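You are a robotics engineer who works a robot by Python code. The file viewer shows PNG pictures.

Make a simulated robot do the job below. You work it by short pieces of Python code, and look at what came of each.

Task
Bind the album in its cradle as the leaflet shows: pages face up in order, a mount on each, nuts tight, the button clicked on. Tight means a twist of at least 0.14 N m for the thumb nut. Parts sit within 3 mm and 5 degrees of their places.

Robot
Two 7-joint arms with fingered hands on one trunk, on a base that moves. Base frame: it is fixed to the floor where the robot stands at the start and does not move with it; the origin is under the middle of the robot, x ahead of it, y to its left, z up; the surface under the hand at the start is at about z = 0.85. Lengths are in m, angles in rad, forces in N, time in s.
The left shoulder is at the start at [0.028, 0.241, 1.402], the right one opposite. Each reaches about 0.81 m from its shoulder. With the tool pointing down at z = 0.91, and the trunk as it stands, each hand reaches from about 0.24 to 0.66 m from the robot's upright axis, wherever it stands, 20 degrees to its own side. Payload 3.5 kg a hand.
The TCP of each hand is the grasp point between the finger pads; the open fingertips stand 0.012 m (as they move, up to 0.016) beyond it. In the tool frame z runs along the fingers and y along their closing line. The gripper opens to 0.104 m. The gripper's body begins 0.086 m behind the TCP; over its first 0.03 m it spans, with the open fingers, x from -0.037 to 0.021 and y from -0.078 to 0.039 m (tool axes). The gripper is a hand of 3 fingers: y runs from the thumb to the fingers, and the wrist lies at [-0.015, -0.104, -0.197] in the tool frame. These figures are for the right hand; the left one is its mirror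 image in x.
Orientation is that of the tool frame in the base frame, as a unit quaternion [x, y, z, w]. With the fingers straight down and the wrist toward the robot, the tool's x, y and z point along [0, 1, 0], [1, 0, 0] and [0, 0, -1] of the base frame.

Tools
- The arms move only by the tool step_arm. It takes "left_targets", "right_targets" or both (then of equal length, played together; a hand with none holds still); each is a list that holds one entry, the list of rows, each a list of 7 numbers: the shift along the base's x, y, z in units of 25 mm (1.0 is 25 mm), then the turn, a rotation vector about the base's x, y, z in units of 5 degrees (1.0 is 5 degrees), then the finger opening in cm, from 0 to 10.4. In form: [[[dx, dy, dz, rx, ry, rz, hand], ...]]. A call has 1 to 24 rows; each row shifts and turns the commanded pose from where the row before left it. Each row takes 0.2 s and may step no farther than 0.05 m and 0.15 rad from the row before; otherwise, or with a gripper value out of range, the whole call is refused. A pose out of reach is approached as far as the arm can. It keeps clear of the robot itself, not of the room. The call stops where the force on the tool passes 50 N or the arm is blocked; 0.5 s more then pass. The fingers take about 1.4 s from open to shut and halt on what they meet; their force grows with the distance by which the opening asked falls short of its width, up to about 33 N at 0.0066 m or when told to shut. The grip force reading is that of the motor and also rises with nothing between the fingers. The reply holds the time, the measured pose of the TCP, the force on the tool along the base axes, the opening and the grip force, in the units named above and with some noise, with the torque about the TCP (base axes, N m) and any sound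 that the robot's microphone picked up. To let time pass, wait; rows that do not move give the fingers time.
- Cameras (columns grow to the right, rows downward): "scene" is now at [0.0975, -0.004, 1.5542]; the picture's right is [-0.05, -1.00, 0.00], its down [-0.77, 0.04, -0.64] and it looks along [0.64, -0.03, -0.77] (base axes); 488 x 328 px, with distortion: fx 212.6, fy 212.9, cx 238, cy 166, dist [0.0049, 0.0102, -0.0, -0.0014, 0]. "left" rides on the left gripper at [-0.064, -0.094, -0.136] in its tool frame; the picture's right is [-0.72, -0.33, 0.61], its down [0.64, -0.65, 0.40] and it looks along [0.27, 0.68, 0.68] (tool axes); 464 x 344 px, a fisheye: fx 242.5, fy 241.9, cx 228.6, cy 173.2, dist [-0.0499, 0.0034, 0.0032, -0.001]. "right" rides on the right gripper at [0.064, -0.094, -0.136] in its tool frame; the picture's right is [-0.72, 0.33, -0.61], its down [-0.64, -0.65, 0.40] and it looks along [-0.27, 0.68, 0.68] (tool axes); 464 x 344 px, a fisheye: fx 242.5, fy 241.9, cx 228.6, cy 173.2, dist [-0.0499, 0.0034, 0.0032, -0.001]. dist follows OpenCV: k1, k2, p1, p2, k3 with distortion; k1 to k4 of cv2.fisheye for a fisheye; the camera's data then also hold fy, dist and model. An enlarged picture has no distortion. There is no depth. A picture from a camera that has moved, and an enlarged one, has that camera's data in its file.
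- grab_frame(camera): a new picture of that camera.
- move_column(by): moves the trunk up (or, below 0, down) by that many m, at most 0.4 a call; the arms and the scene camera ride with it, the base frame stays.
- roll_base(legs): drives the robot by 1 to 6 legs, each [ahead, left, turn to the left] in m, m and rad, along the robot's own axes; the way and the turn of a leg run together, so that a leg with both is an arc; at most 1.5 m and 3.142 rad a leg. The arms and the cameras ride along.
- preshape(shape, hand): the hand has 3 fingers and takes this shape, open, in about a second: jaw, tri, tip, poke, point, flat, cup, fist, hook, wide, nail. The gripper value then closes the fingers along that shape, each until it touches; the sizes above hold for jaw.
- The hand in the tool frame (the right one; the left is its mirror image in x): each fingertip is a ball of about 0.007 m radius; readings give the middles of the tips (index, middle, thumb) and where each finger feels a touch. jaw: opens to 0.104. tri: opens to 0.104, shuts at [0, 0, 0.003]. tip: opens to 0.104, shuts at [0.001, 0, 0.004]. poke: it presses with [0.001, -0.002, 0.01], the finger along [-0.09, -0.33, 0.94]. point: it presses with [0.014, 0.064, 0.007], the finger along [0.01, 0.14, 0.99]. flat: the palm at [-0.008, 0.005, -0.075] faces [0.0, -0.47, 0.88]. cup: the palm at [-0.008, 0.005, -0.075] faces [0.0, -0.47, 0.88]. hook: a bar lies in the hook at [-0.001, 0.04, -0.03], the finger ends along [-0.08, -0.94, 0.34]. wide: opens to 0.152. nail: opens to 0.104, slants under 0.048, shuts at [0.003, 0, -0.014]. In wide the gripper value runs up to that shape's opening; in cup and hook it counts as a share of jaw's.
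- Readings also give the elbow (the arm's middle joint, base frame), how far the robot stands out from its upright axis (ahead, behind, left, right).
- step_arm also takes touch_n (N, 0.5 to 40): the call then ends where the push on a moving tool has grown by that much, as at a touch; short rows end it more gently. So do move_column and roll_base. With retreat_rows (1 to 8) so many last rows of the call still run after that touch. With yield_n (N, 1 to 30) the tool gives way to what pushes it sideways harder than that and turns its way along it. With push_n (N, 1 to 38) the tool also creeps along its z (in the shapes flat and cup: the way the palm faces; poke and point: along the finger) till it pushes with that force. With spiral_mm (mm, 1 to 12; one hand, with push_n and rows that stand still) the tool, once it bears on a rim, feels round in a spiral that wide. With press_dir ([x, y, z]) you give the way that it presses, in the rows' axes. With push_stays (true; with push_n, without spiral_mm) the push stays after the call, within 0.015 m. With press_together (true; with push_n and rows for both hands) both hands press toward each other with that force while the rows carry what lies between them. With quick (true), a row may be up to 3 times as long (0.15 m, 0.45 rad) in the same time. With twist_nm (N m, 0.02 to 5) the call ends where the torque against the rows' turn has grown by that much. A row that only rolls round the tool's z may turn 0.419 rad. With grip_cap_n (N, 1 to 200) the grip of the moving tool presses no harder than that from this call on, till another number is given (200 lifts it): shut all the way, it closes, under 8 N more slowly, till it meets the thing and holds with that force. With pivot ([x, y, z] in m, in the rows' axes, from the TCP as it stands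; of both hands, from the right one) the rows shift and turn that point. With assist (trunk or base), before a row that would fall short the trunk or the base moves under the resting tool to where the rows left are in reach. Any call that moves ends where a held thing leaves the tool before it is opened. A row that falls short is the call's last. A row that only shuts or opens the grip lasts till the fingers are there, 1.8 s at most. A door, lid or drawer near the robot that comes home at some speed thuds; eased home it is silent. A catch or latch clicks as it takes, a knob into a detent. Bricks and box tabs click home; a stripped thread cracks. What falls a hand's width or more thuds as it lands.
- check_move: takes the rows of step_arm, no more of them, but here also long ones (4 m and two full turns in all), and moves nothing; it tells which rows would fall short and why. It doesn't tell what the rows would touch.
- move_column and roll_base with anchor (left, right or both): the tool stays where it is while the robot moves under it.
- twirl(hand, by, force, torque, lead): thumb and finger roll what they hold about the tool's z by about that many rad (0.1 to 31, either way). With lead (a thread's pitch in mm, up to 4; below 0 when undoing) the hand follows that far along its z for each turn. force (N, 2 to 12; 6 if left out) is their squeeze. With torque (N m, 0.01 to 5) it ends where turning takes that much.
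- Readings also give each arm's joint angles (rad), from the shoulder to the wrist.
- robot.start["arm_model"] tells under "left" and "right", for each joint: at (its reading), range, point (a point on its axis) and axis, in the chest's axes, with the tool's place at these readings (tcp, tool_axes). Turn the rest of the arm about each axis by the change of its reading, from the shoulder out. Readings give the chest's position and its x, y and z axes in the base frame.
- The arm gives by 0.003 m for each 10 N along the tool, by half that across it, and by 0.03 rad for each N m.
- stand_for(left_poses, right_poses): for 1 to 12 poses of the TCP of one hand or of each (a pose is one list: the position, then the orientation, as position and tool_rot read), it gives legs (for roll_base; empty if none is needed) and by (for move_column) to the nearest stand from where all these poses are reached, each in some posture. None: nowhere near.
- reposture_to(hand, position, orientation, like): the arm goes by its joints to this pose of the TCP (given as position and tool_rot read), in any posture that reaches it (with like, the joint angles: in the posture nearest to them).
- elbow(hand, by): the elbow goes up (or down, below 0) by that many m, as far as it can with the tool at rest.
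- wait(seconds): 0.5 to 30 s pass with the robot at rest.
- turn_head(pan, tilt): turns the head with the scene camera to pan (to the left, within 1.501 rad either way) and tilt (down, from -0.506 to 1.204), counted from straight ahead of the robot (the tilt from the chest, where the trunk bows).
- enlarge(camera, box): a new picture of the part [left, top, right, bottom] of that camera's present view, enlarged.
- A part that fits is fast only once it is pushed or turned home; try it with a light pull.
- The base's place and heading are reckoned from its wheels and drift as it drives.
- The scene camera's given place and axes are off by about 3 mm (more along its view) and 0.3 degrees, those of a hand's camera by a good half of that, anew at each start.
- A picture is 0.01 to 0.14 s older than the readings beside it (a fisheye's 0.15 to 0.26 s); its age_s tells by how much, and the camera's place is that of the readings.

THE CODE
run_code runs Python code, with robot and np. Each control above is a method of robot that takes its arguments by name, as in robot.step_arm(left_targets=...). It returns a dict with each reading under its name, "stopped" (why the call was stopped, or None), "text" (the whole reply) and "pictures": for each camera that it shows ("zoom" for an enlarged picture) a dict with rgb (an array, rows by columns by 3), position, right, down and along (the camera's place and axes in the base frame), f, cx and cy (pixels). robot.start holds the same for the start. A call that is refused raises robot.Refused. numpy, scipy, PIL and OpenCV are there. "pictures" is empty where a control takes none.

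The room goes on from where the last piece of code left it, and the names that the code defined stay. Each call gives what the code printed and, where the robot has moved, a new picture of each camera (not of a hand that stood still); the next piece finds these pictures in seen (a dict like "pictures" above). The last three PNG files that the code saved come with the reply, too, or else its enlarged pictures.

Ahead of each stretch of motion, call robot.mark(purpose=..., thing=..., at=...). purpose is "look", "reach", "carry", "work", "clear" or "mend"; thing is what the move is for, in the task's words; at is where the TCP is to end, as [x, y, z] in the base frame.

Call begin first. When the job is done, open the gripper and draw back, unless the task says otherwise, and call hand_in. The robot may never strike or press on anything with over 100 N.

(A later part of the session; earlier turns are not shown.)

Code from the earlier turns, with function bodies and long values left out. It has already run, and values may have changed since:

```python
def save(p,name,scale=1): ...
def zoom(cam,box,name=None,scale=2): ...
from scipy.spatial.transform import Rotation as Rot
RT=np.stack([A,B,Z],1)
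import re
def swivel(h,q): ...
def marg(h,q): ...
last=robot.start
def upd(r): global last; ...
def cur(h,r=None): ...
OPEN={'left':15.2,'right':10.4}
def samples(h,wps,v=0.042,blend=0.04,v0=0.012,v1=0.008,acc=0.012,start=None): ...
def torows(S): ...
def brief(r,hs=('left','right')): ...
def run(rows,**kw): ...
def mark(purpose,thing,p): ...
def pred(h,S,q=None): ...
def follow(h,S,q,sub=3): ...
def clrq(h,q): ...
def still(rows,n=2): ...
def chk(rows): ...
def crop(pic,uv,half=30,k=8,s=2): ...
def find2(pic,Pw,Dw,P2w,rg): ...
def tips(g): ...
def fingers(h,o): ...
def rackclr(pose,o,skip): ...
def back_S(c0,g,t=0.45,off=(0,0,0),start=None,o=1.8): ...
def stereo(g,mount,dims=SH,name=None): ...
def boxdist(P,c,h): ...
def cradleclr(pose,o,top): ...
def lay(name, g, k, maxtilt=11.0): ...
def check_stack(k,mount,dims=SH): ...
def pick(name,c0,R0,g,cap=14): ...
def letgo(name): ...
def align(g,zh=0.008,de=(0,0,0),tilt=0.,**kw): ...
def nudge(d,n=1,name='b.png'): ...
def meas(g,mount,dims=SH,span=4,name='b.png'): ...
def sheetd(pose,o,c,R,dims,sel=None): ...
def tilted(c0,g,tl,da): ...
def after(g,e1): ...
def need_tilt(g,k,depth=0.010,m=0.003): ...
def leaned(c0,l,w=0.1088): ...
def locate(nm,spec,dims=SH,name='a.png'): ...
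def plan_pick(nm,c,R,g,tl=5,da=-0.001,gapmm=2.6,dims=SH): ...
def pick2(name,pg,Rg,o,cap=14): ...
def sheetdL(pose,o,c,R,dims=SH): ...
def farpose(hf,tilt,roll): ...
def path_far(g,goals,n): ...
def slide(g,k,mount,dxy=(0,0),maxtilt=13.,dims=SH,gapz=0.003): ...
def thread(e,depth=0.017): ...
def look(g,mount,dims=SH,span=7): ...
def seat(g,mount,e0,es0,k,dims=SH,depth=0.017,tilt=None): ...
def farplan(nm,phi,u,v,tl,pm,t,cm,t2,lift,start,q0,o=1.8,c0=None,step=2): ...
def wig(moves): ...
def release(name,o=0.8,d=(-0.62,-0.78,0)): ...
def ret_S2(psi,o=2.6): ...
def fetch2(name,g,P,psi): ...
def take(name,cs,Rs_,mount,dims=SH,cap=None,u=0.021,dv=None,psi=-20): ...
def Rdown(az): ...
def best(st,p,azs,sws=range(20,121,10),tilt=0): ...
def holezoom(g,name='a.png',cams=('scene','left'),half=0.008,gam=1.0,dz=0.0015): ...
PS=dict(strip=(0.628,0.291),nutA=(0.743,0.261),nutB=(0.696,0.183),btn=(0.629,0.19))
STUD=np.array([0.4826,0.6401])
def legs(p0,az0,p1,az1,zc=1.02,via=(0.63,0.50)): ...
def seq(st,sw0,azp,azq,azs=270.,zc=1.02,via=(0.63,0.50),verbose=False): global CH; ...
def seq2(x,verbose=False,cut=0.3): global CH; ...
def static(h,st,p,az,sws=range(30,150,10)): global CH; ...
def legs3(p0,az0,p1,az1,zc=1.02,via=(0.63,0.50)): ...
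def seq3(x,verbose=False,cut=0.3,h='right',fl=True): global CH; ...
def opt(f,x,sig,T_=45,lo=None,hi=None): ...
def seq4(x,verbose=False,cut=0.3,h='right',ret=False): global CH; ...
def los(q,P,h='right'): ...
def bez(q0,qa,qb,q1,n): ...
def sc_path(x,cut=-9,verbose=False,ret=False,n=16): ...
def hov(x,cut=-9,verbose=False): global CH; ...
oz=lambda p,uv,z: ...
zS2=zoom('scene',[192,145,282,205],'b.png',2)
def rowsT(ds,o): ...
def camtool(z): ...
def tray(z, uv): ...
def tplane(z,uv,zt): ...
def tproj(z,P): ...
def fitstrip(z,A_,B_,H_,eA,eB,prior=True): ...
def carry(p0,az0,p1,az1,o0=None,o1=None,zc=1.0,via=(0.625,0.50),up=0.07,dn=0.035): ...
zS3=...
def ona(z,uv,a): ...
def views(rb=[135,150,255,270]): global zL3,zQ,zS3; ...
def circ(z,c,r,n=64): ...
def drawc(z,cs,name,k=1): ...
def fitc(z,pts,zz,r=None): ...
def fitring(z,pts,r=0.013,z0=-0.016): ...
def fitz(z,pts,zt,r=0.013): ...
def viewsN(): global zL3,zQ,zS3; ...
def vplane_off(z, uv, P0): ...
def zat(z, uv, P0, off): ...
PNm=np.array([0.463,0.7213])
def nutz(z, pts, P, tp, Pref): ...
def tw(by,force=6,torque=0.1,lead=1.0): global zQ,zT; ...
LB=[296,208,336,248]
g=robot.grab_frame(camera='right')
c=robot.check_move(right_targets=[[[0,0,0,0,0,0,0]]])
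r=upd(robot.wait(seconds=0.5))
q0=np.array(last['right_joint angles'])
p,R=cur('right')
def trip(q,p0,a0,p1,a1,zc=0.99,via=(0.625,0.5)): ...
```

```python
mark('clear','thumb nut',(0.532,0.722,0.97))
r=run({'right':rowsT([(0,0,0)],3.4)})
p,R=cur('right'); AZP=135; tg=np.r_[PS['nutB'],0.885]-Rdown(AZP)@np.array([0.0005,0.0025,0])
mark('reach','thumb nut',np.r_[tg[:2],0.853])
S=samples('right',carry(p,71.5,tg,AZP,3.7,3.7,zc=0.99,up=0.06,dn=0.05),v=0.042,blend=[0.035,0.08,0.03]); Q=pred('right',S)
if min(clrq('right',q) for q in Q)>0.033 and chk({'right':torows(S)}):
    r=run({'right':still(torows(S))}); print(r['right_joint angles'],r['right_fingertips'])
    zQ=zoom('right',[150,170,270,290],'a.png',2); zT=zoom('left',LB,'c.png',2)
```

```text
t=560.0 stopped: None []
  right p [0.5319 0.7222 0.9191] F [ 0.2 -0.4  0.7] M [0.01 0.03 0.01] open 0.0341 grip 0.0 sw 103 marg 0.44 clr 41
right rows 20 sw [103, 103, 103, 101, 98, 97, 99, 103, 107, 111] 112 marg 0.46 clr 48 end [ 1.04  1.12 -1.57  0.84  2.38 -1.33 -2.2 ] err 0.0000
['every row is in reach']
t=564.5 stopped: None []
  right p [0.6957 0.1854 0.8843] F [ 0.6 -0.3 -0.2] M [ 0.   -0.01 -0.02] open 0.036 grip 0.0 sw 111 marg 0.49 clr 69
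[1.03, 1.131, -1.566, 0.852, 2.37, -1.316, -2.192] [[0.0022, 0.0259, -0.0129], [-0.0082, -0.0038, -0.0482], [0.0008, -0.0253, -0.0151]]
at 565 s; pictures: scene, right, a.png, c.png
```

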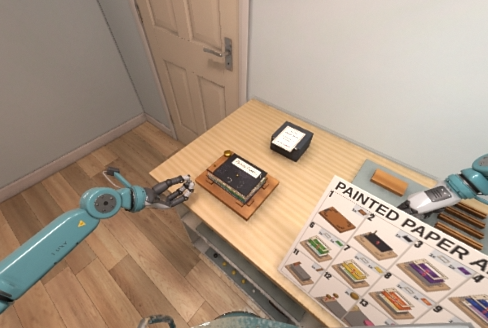

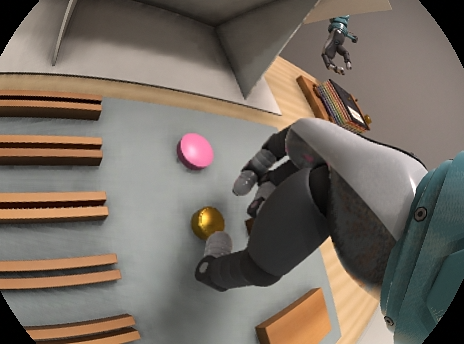

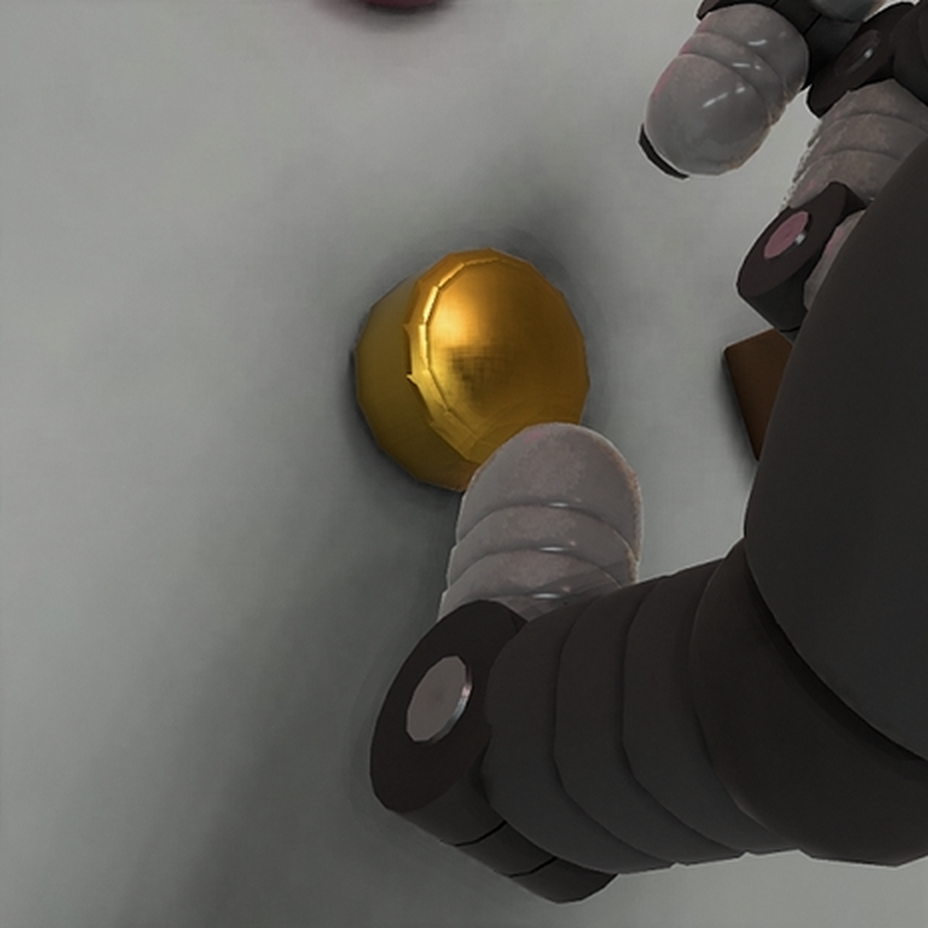

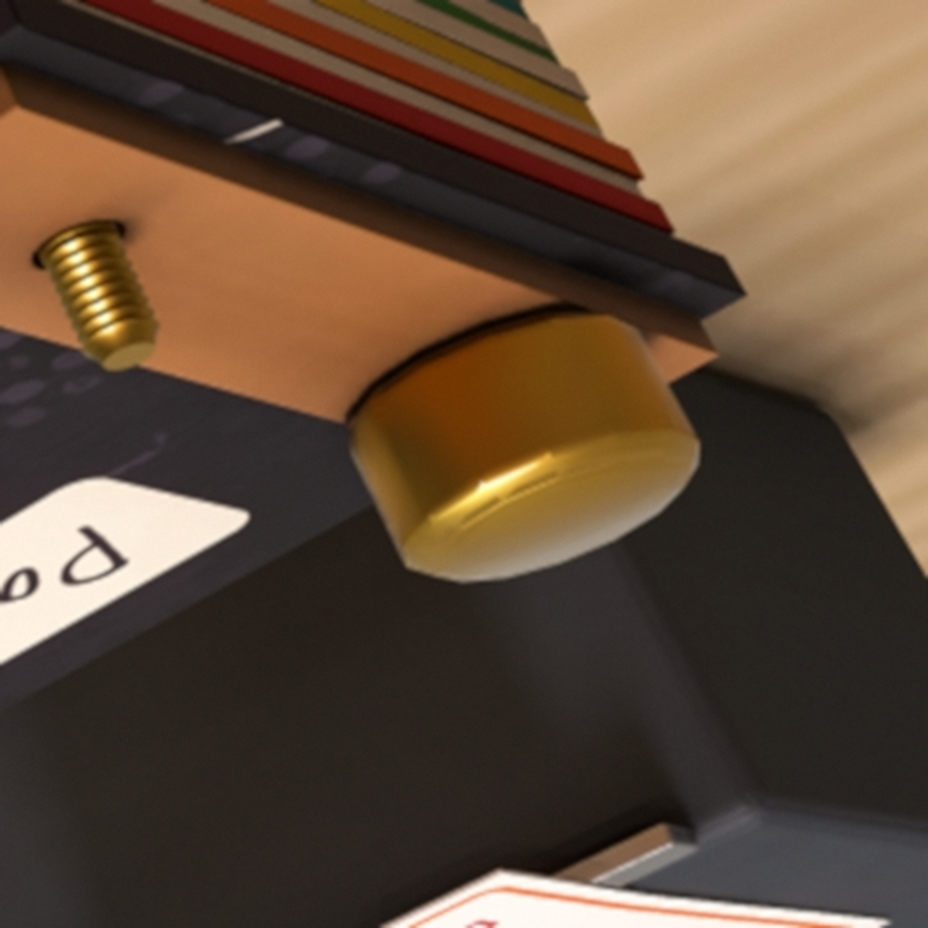

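```python
top=[(450,253),(492,249),(530,263),(563,296),(584,338),(589,385),(405,324),(408,374),(418,280)]
p,R=cur('right'); zt=p[2]-0.8715; f=fitz(zQ,top,zt,None); print(zt,f,fitring(zQ,top,z0=zt))
e=np.array([f[0][0]-0.5,f[0][1]-2.8,0]); d=R@e; print(d)
dz=(0.8550-p[2])*1000
r=run({'right':rowsT([(d[0]/2,d[1]/2,dz*0.25),(d[0]/2,d[1]/2,dz*0.35),(0,0,dz*0.25),(0,0,dz*0.11),(0,0,dz*0.04),(0,0,0),(0,0,0)],3.7)})
zQ=zoom('right',[170,160,280,270],'a.png',2)
```

```text
0.012799999999999923 (array([-0.9,  3.8, 12.8]), np.float64(0.19)) (array([-1.8,  5.3, 15. ]), np.float64(0.2))
[0.2808 1.6974 0.    ]
t=566.0 stopped: None []
  right p [0.6966 0.1877 0.8544] F [-0.2  0.4  0.7] M [-0.03  0.02 -0.02] open 0.036 grip 0.1 sw 112 marg 0.47 clr 49
at 566 s; pictures: scene, right, a.png
```

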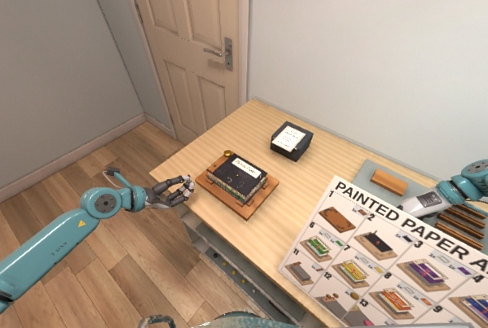

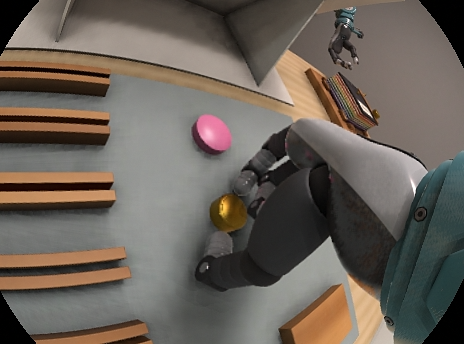

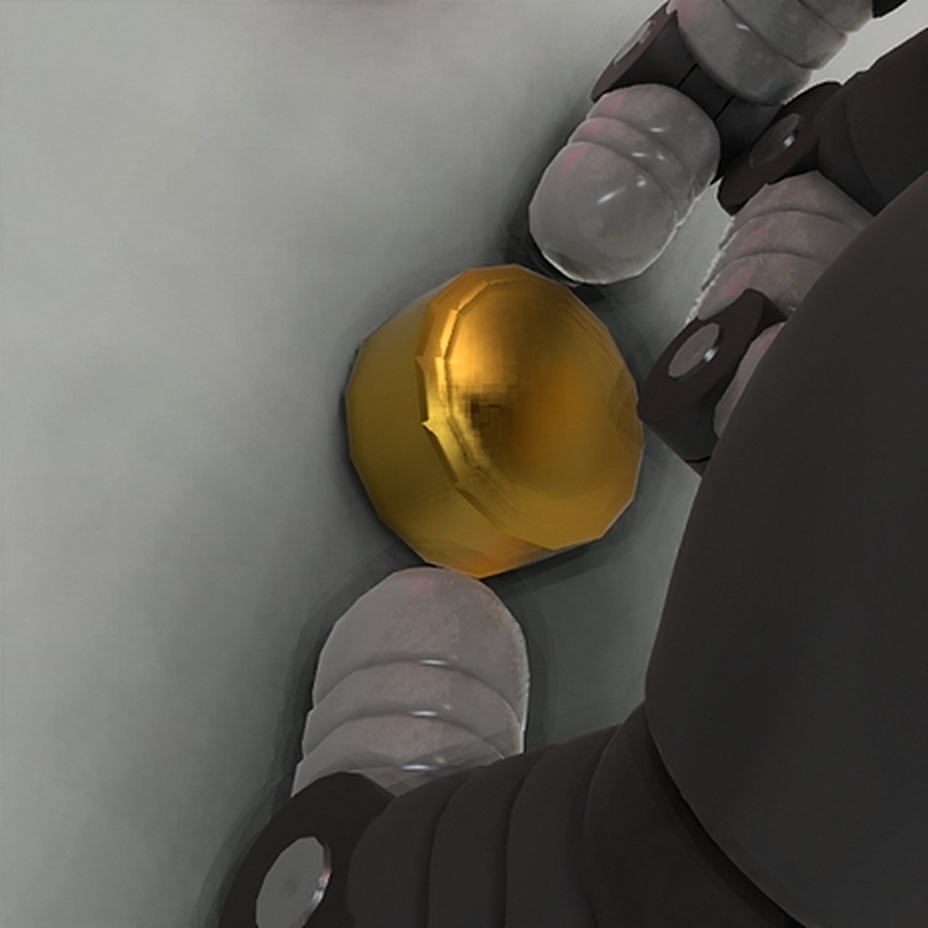

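```python
r=run({'right':rowsT([(0,0,-1.6),(0,0,0)],3.7)})
r=run({'right':rowsT([(0,0,0)]*2,0)},grip_cap_n=10); print(r['right_fingertips'])
assert 0.017<r['right_opening']<0.024
p,R=cur('right'); AZQ=98; tg=np.array([0.4651,0.7214,0.934])
mark('carry','thumb nut',(0.4651,0.7214,0.9236))
S=samples('right',carry(p,AZP,tg,AZQ,zc=0.99,up=0.075,dn=0.045),v=0.04,v0=0.006,v1=0.005,acc=0.009,blend=[0.04,0.08,0.025]); Q=pred('right',S)
def viewsN():
    global zQ,zT,zS3
    zQ=zoom('right',[170,160,280,270],'a.png',2); zT=zoom('left',LB,'c.png',2); zS3=zoom('scene',[195,140,249,176],'b.png',2)
LB=[275,205,325,255]
if min(clrq('right',q) for q in Q)>0.035 and chk({'right':torows(S)}):
    r=run({'right':still(torows(S))}); print(r['right_joint angles'],r['right_fingertips']); viewsN()
```

```text
t=566.6 stopped: None []
  right p [0.6971 0.1865 0.8545] F [ 0.1  0.6 -0.3] M [-0.02 -0.01  0.03] open 0.036 grip 0.0 sw 112 marg 0.47 clr 48
t=568.4 stopped: None ['right_touch: [[0.0009, 0.012, -0.0119], -, [0.0036, -0.0138, -0.0137]]']
  right p [0.6971 0.1864 0.8546] F [ 0.2 -0.1  0.4] M [0.   0.02 0.  ] open 0.0193 grip 4.2 sw 112 marg 0.47 clr 48
[[0.003, 0.0171, -0.0121], [-0.0082, -0.0033, -0.0534], [0.0029, -0.0187, -0.0146]]
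right rows 23 sw [112, 110, 105, 100, 97, 95, 94, 96, 100, 102, 102, 101] 101 marg 0.46 clr 50 end [ 1.39  0.06 -1.86  0.92  1.62 -0.55 -0.1 ] err 0.0000
['every row is in reach']
t=574.0 stopped: None ['right_touch: [[0.0012, 0.0118, -0.0113], -, [0.0032, -0.0142, -0.0147]]']
  right p [0.4637 0.7221 0.9341] F [-0.1 -1.  -0.8] M [ 0.04 -0.01  0.03] open 0.0193 grip 4.5 sw 103 marg 0.46 clr 52
[1.407, 0.054, -1.894, 0.922, 1.658, -0.527, -0.098] [[0.003, 0.0171, -0.0121], [-0.0072, -0.0019, -0.057], [0.003, -0.0189, -0.0151]]
at 574 s; pictures: scene, right, a.png, c.png, b.png
```

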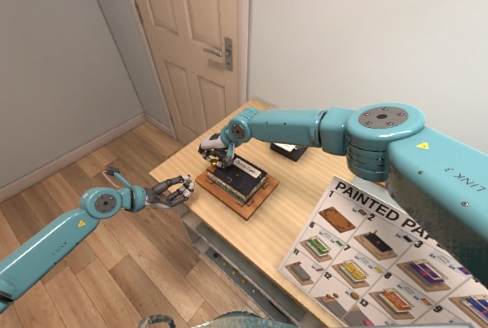

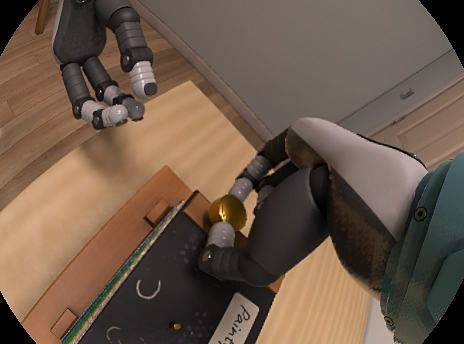

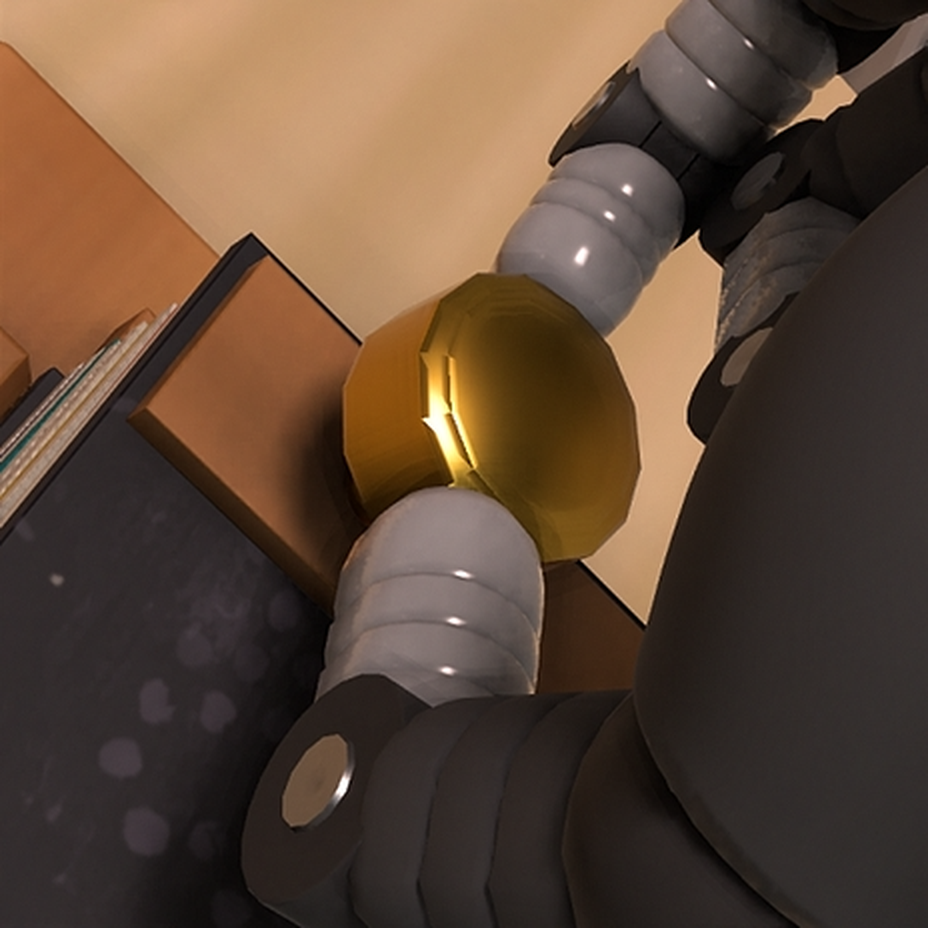

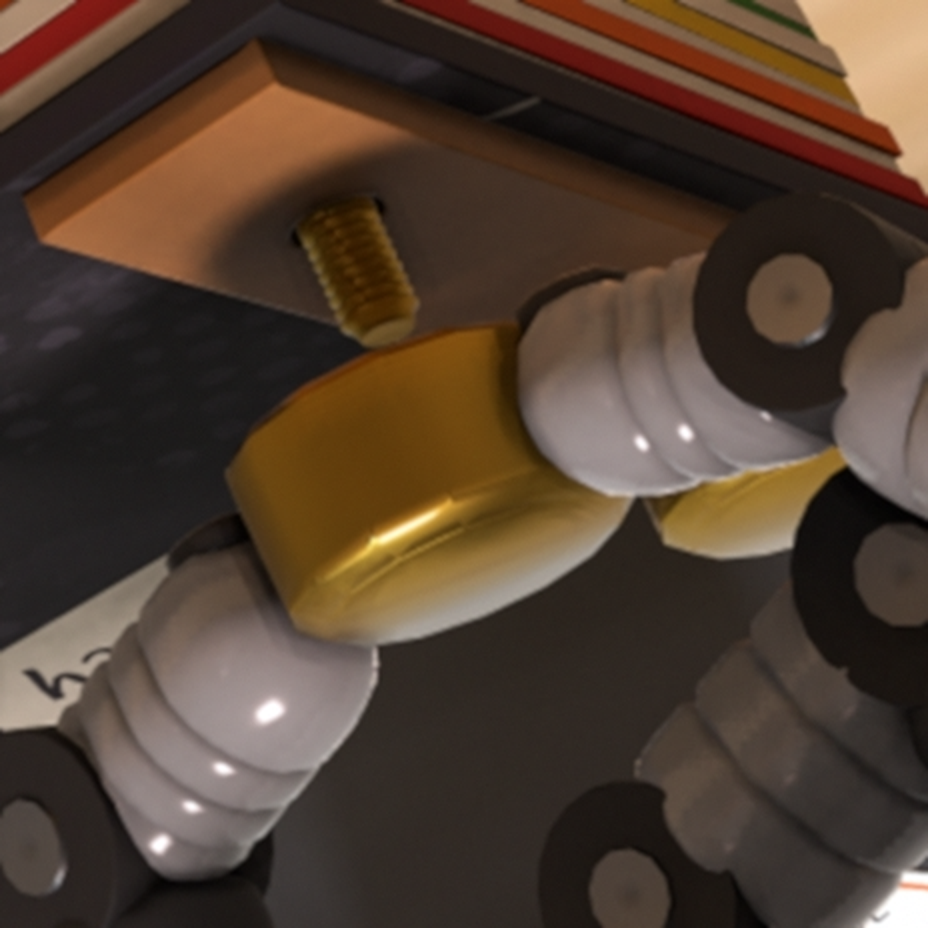

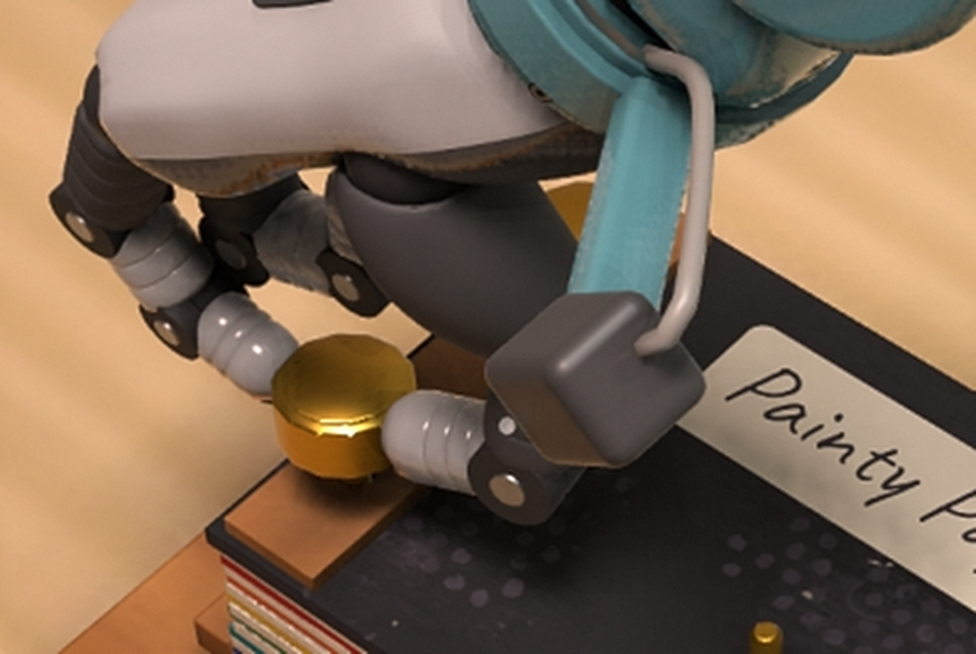

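```python
P0=np.r_[PNm,0.93]
print('L post',vplane_off(zT,(385,331),P0),vplane_off(zT,(340,220),P0)); print('L nut left',vplane_off(zT,(228,475),P0),vplane_off(zT,(292,620),P0),'right',vplane_off(zT,(630,500),P0))
print('S post',vplane_off(zS3,(352,476),P0),'corner',vplane_off(zS3,(206,532),P0),'| earlier post',vplane_off(zS2,(242,213),P0),vplane_off(zS2,(246,240),P0),'corner',vplane_off(zS2,(157,268),P0))
print('S nut',vplane_off(zS3,(273,385),P0),vplane_off(zS3,(277,425),P0),vplane_off(zS3,(417,380),P0))
save(crop(zS3,(345,420),50,8),'a.png')
```

```text
L post (-0.9, array([-0.41, -0.91])) (-1.23, array([-0.41, -0.91]))
L nut left (13.55, array([-0.46, -0.89])) (13.23, array([-0.46, -0.89])) right (-11.41, array([-0.37, -0.93]))
S post (-1.79, array([ 0.77, -0.64])) corner (-29.5, array([ 0.81, -0.59])) | earlier post (-0.9, array([ 0.77, -0.64])) (-0.79, array([ 0.77, -0.64])) corner (-28.76, array([ 0.81, -0.59]))
S nut (-13.4, array([ 0.78, -0.62])) (-13.78, array([ 0.78, -0.62])) (11.85, array([ 0.75, -0.66]))
at 574 s; pictures: a.png
```

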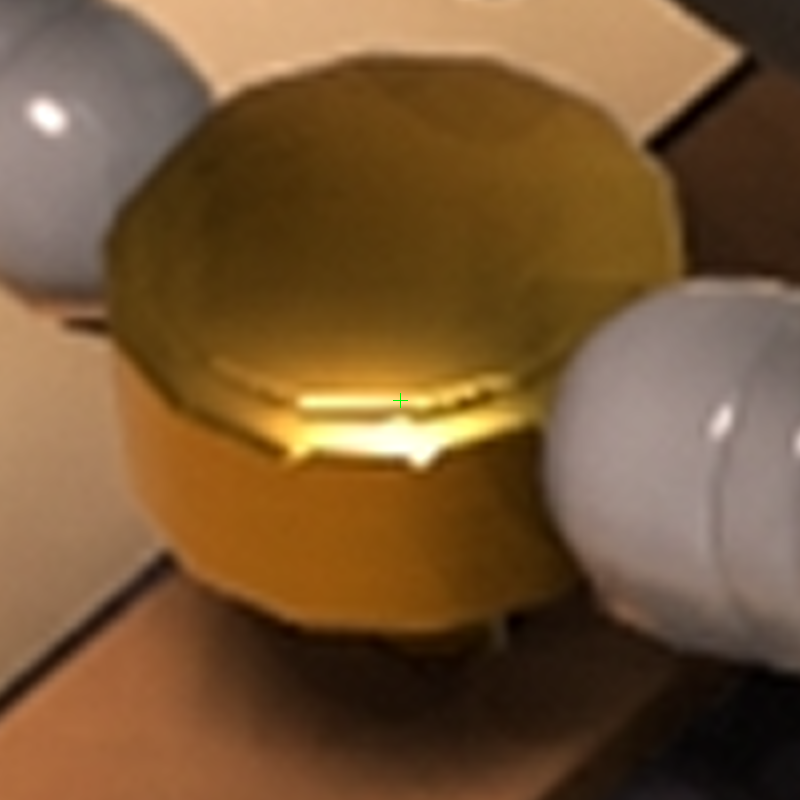

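```python
r=run({'right':rowsT([(0.3,1.1,-1.5),(0.1,0.6,-2.5),(0,0,-2.5),(0,0,-1.5),(0,0,-1.2),(0,0,-1),(0,0,-1),(0,0,-1),(0,0,-1),(0,0,0)],0)},touch_n=2.5); viewsN()
```

```text
t=576.2 stopped: stopped in row 8 (right hand): the force on the tool changed by as much as was asked; the commanded pose now lies on the row's line, as far along as the tool got ['right_touch: [[0.0014, 0.0109, -0.0107], -, [0.0027, -0.0139, -0.0153]]']
  right p [0.4656 0.7231 0.9228] F [-0.1  0.2  1.1] M [ 0.01 -0.04 -0.04] open 0.0192 grip 5.6 sw 102 marg 0.44 clr 45
at 576 s; pictures: scene, right, a.png, c.png, b.png
```

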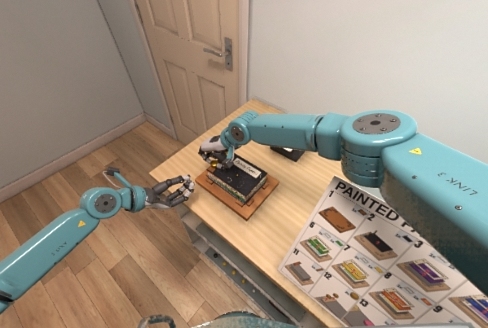

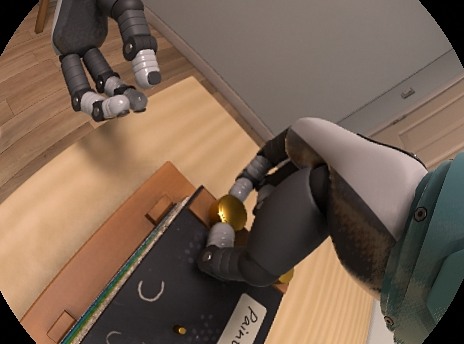

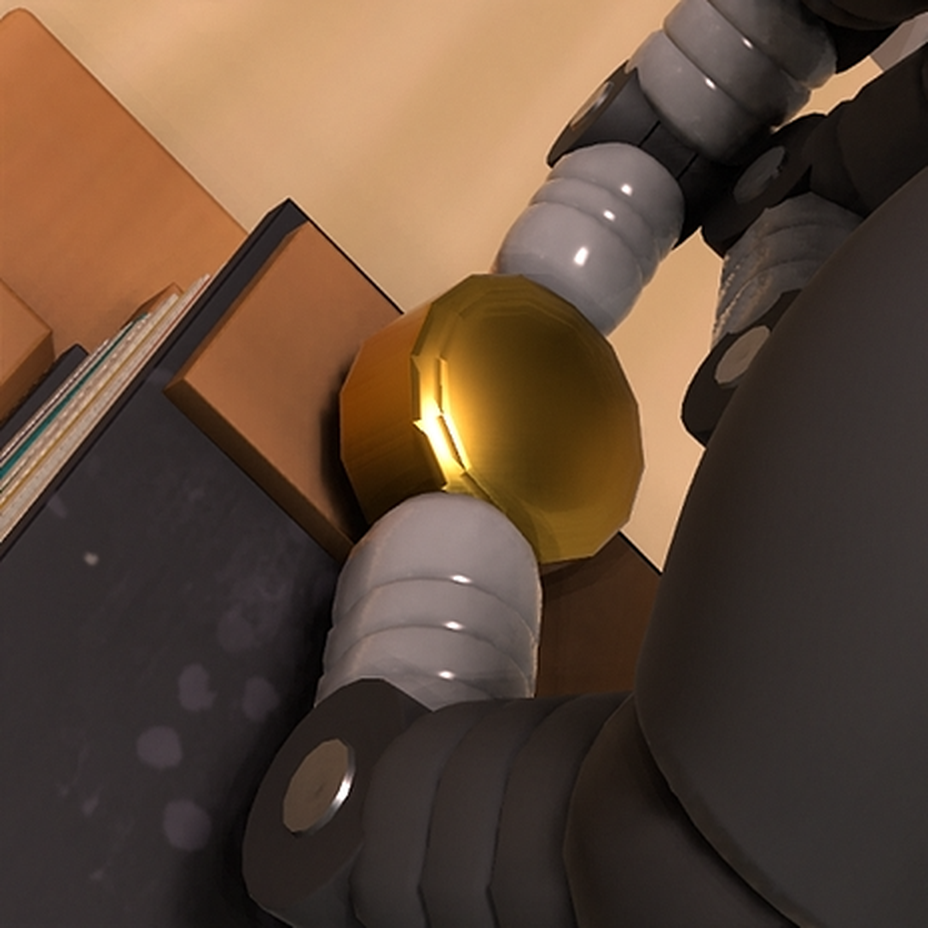

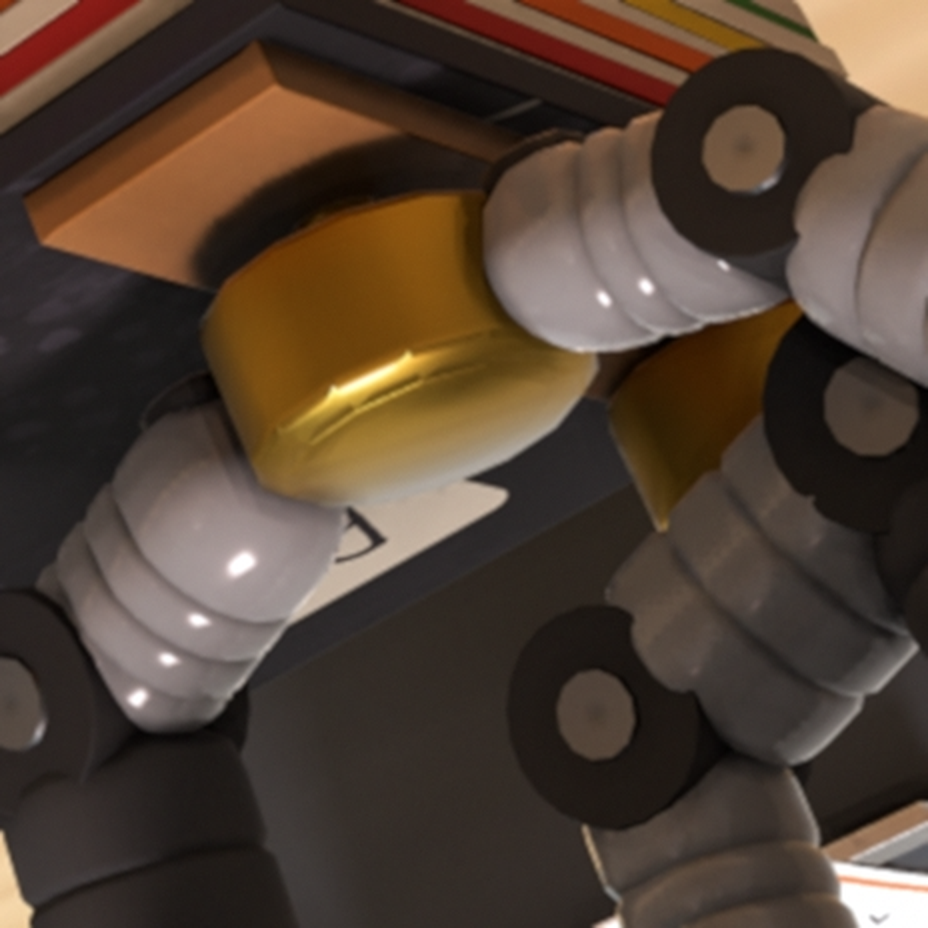

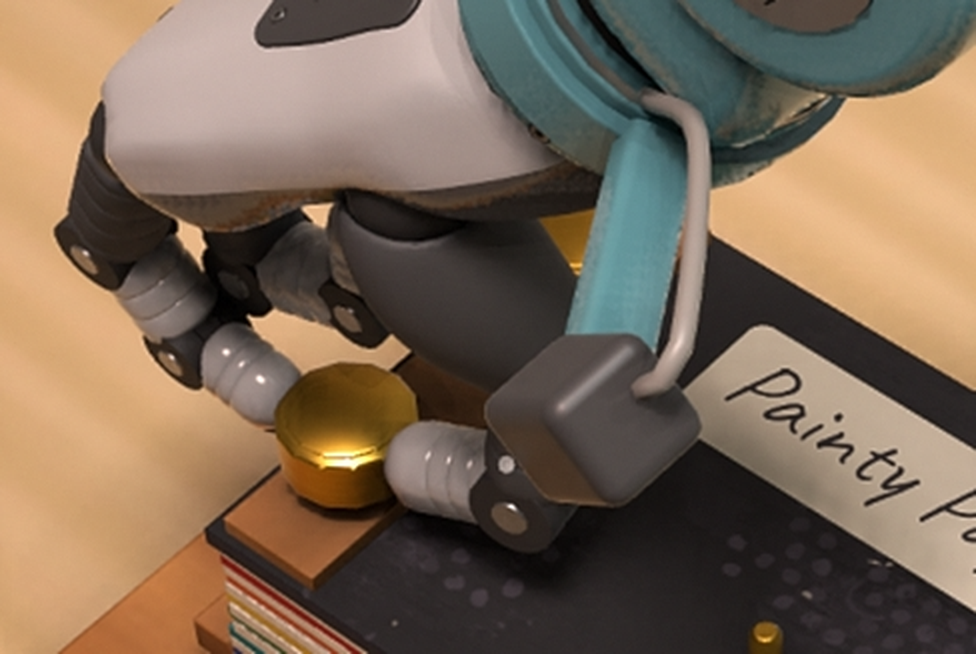

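```python
mark('work','thumb nut',(0.4656,0.7231,0.917))
print('start',nutz(zT,[(250,262),(300,231),(360,205),(420,192)],PNm,(385,331),PNm))
r=run({'right':rowsT([(0,0,0)]*3,0)},push_n=3)
r=tw(17,6,0.1)
```

```text
start [3.8 4.1 4.4 4.4]
t=577.0 stopped: None ['right_touch: [[0.0009, 0.0109, -0.0098], -, [0.0025, -0.0144, -0.0146]]']
  right p [0.4657 0.7232 0.9226] F [-1.6 -0.6  2.7] M [ 0.06  0.05 -0.02] open 0.0195 grip 5.3 sw 102 marg 0.44 clr 45
t=636.3 stopped: None []
  right p [0.465  0.7234 0.9195] F [ 0.5 -0.6  0. ] M [-0.01  0.01  0.  ] open 0.0265 grip 0.0 sw 101 marg 0.43 clr 43
['time: 636.3', 'fingers rolled: 16.965', 'strokes: 30']
at 636 s; pictures: scene, right, a.png, c.png
```

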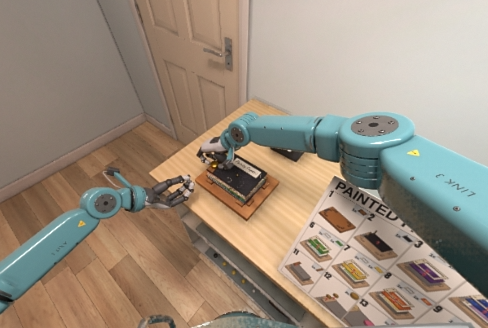

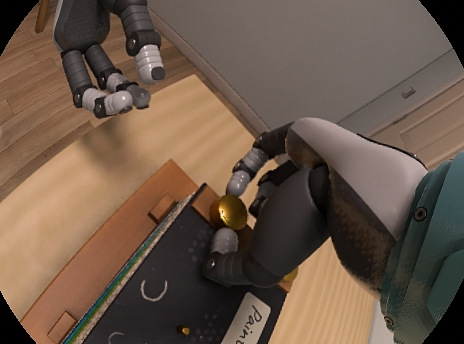

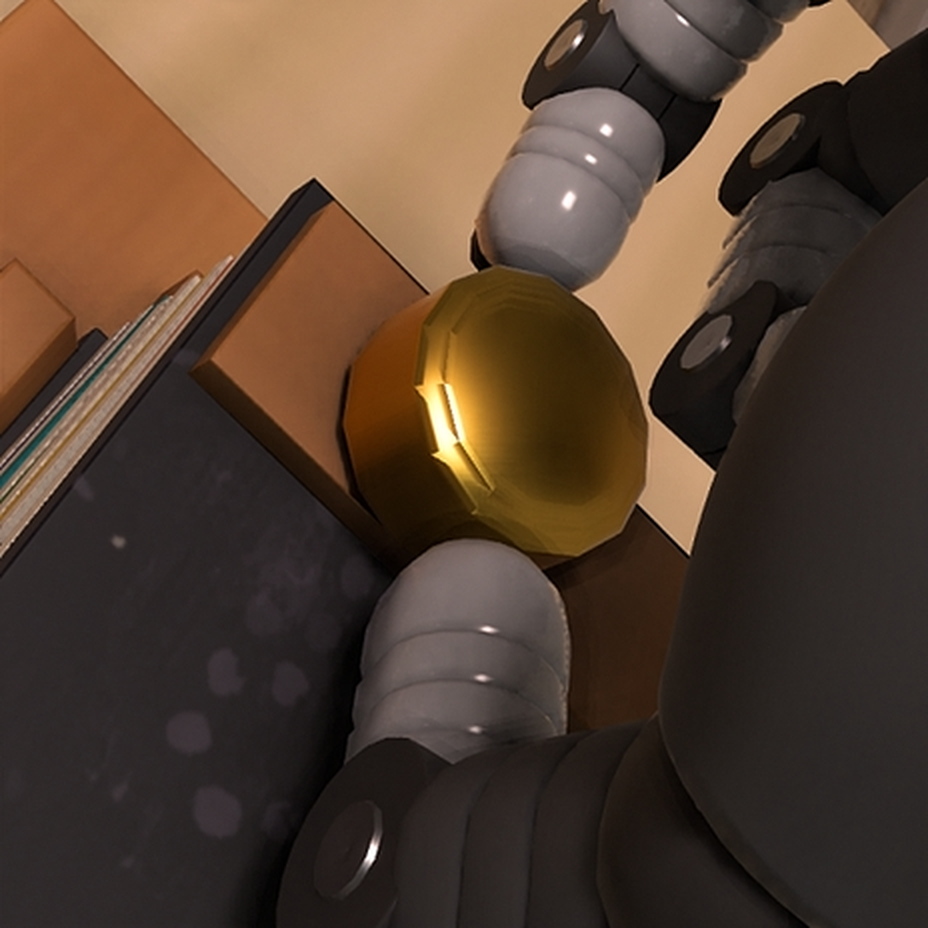

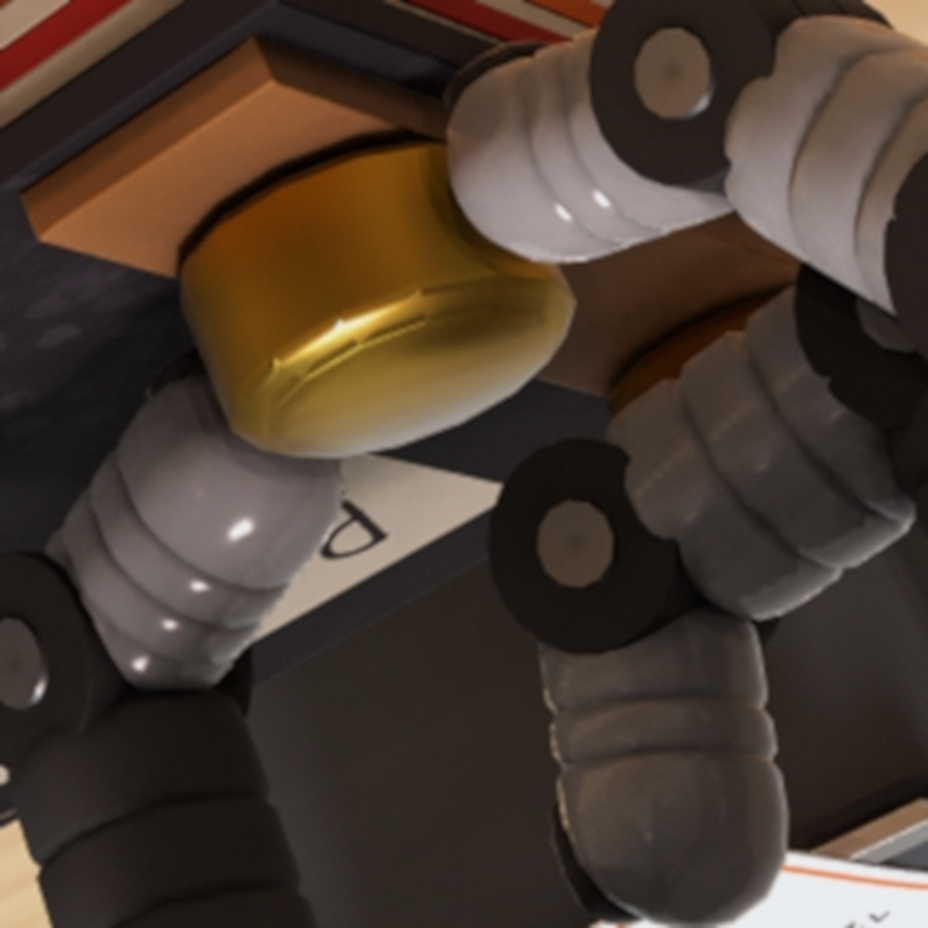

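```python
print('now',nutz(zT,[(230,212),(280,183),(340,157),(400,143)],PNm,(385,331),PNm))
save(crop(zT,(320,190),70,6),'a.png')
```

```text
now [7.9 8.  8.3 8.4]
at 636 s; pictures: a.png
```

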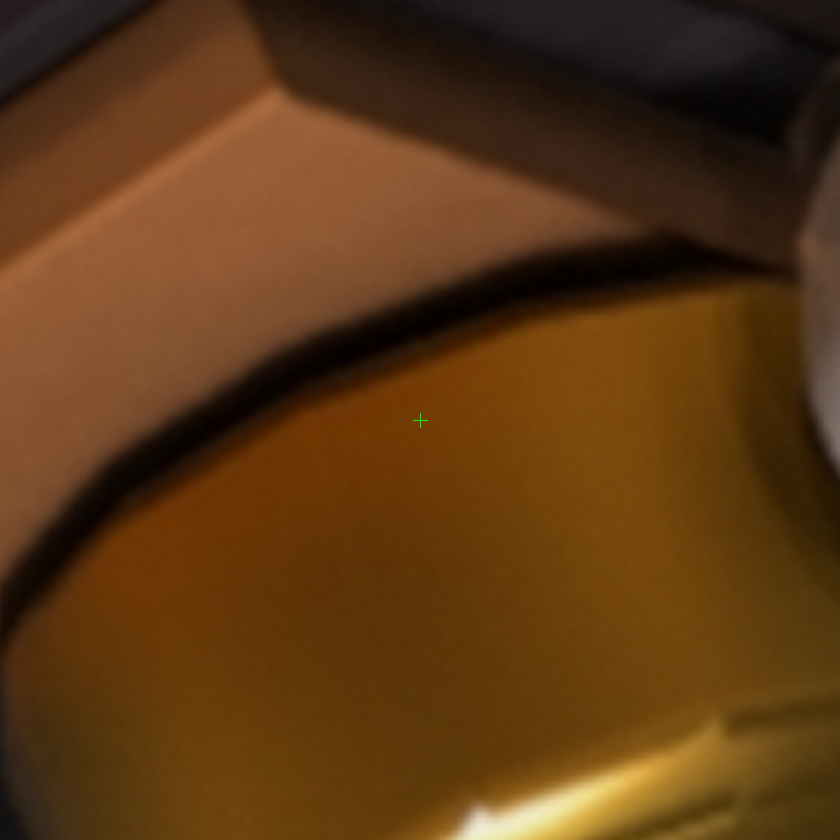

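```python
r=upd(robot.twirl(hand='right',by=4.0,force=6,lead=1.0)); OPEN['right']=r['right_opening']*100; brief(r,['right']); print([l for l in r['text'].split('\n') if not re.match('left_|right_|chest|trunk|robot|stands|head',l)])
zQ=zoom('right',[170,160,280,270],'a.png',2); zT=zoom('left',LB,'c.png',2)
```

```text
t=655.6 stopped: the wrist has no room to roll ['right_touch: [[0.0036, 0.0117, -0.0117], -, [0.0027, -0.0141, -0.0129]]']
  right p [0.4656 0.7231 0.9192] F [ 0.5  0.  -0.1] M [0.01 0.   0.02] open 0.0201 grip 9.2 sw 101 marg 0.43 clr 43
['time: 655.6', 'fingers rolled: 2.775', 'strokes: 5', 'stopped: the wrist has no room to roll']
at 656 s; pictures: scene, right, a.png, c.png
```

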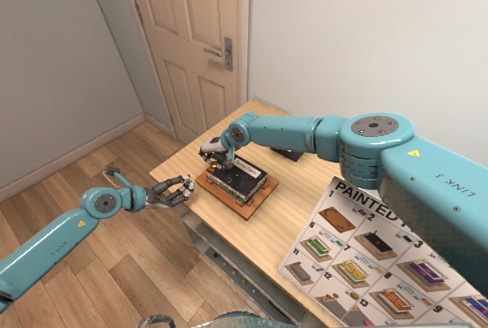

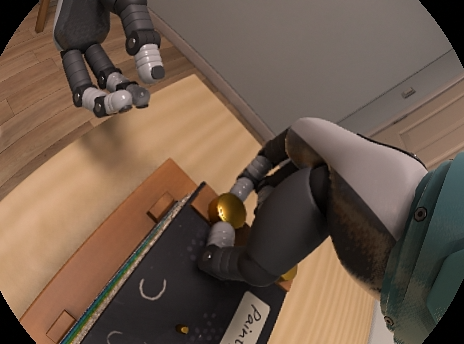

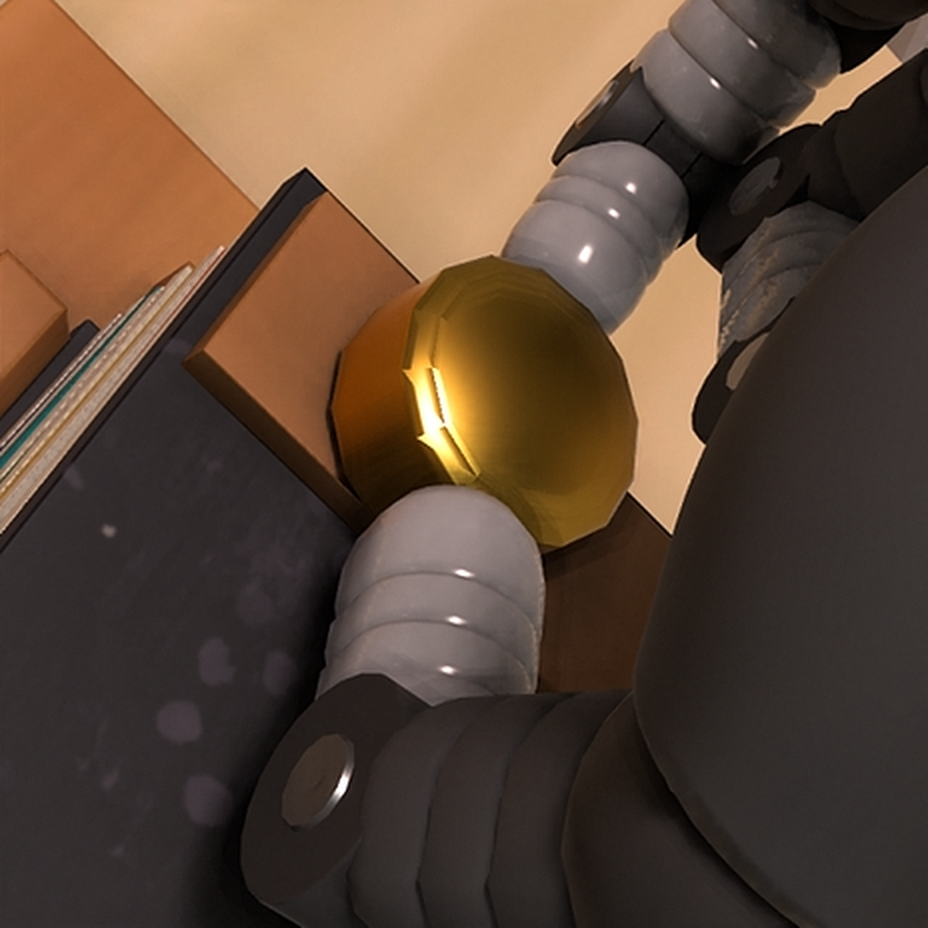

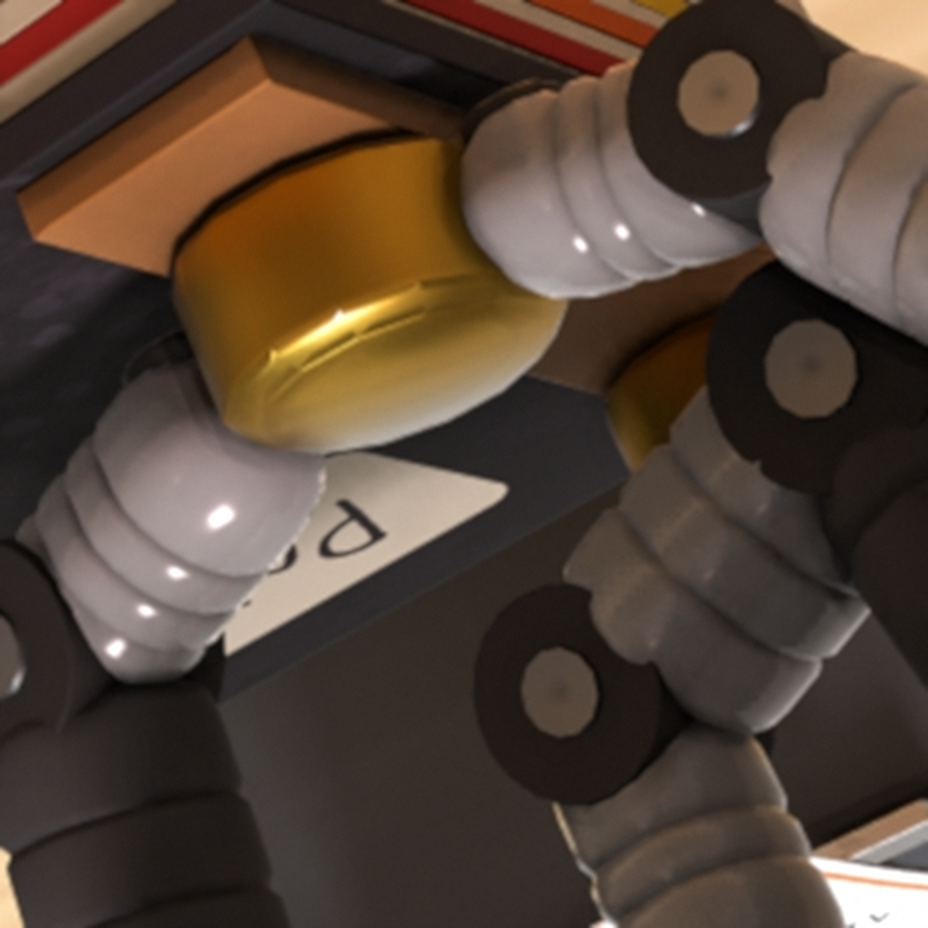

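```python
r=run({'right':rowsT([(0,0,0)]*3,0)},grip_cap_n=24); print(r['right_fingertips'],r['right_moment'])
p,R=cur('right'); pv=[float(x) for x in RT@(R@np.array([0.002,-0.0008,0]))]
r=run({'right':rowsT([(0,0,0,-2.2)]*21,0)},twist_nm=0.19,pivot=pv); print(r['right_fingertips'],r['right_moment'])
p,R=cur('right'); print('az',np.degrees(np.arctan2(R[1,1],R[0,1])))
zQ=zoom('right',[170,160,280,270],'a.png',2); zT=zoom('left',LB,'c.png',2)
```

```text
t=656.4 stopped: None ['right_touch: [[0.0051, 0.012, -0.0087], -, [0.0042, -0.0138, -0.01]]']
  right p [0.4655 0.7233 0.9195] F [ 0.5 -0.3  0.5] M [0.02 0.02 0.  ] open 0.0187 grip 24.5 sw 101 marg 0.43 clr 43
[[0.0024, 0.0173, -0.0134], [-0.0092, -0.0019, -0.059], [0.0016, -0.0197, -0.0151]] [0.03, 0.01, 0.0]
t=659.5 stopped: stopped in row 8 (right hand): the torque grew by the amount asked; the commanded pose is now the measured one ['right_touch: [[0.0026, 0.0118, -0.0093], -, [0.0002, -0.0132, -0.0112]]']
  right p [0.4665 0.7219 0.9195] F [2.7 0.1 0.6] M [-0.03 -0.04  0.14] open 0.0175 grip 23.7 sw 111 marg 0.42 clr 58
[[0.0026, 0.016, -0.0138], [-0.0092, -0.0019, -0.059], [-0.0004, -0.0173, -0.0152]] [-0.04, -0.03, 0.14]
az 82.20102105647338
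at 659 s; pictures: scene, right, a.png, c.png
```

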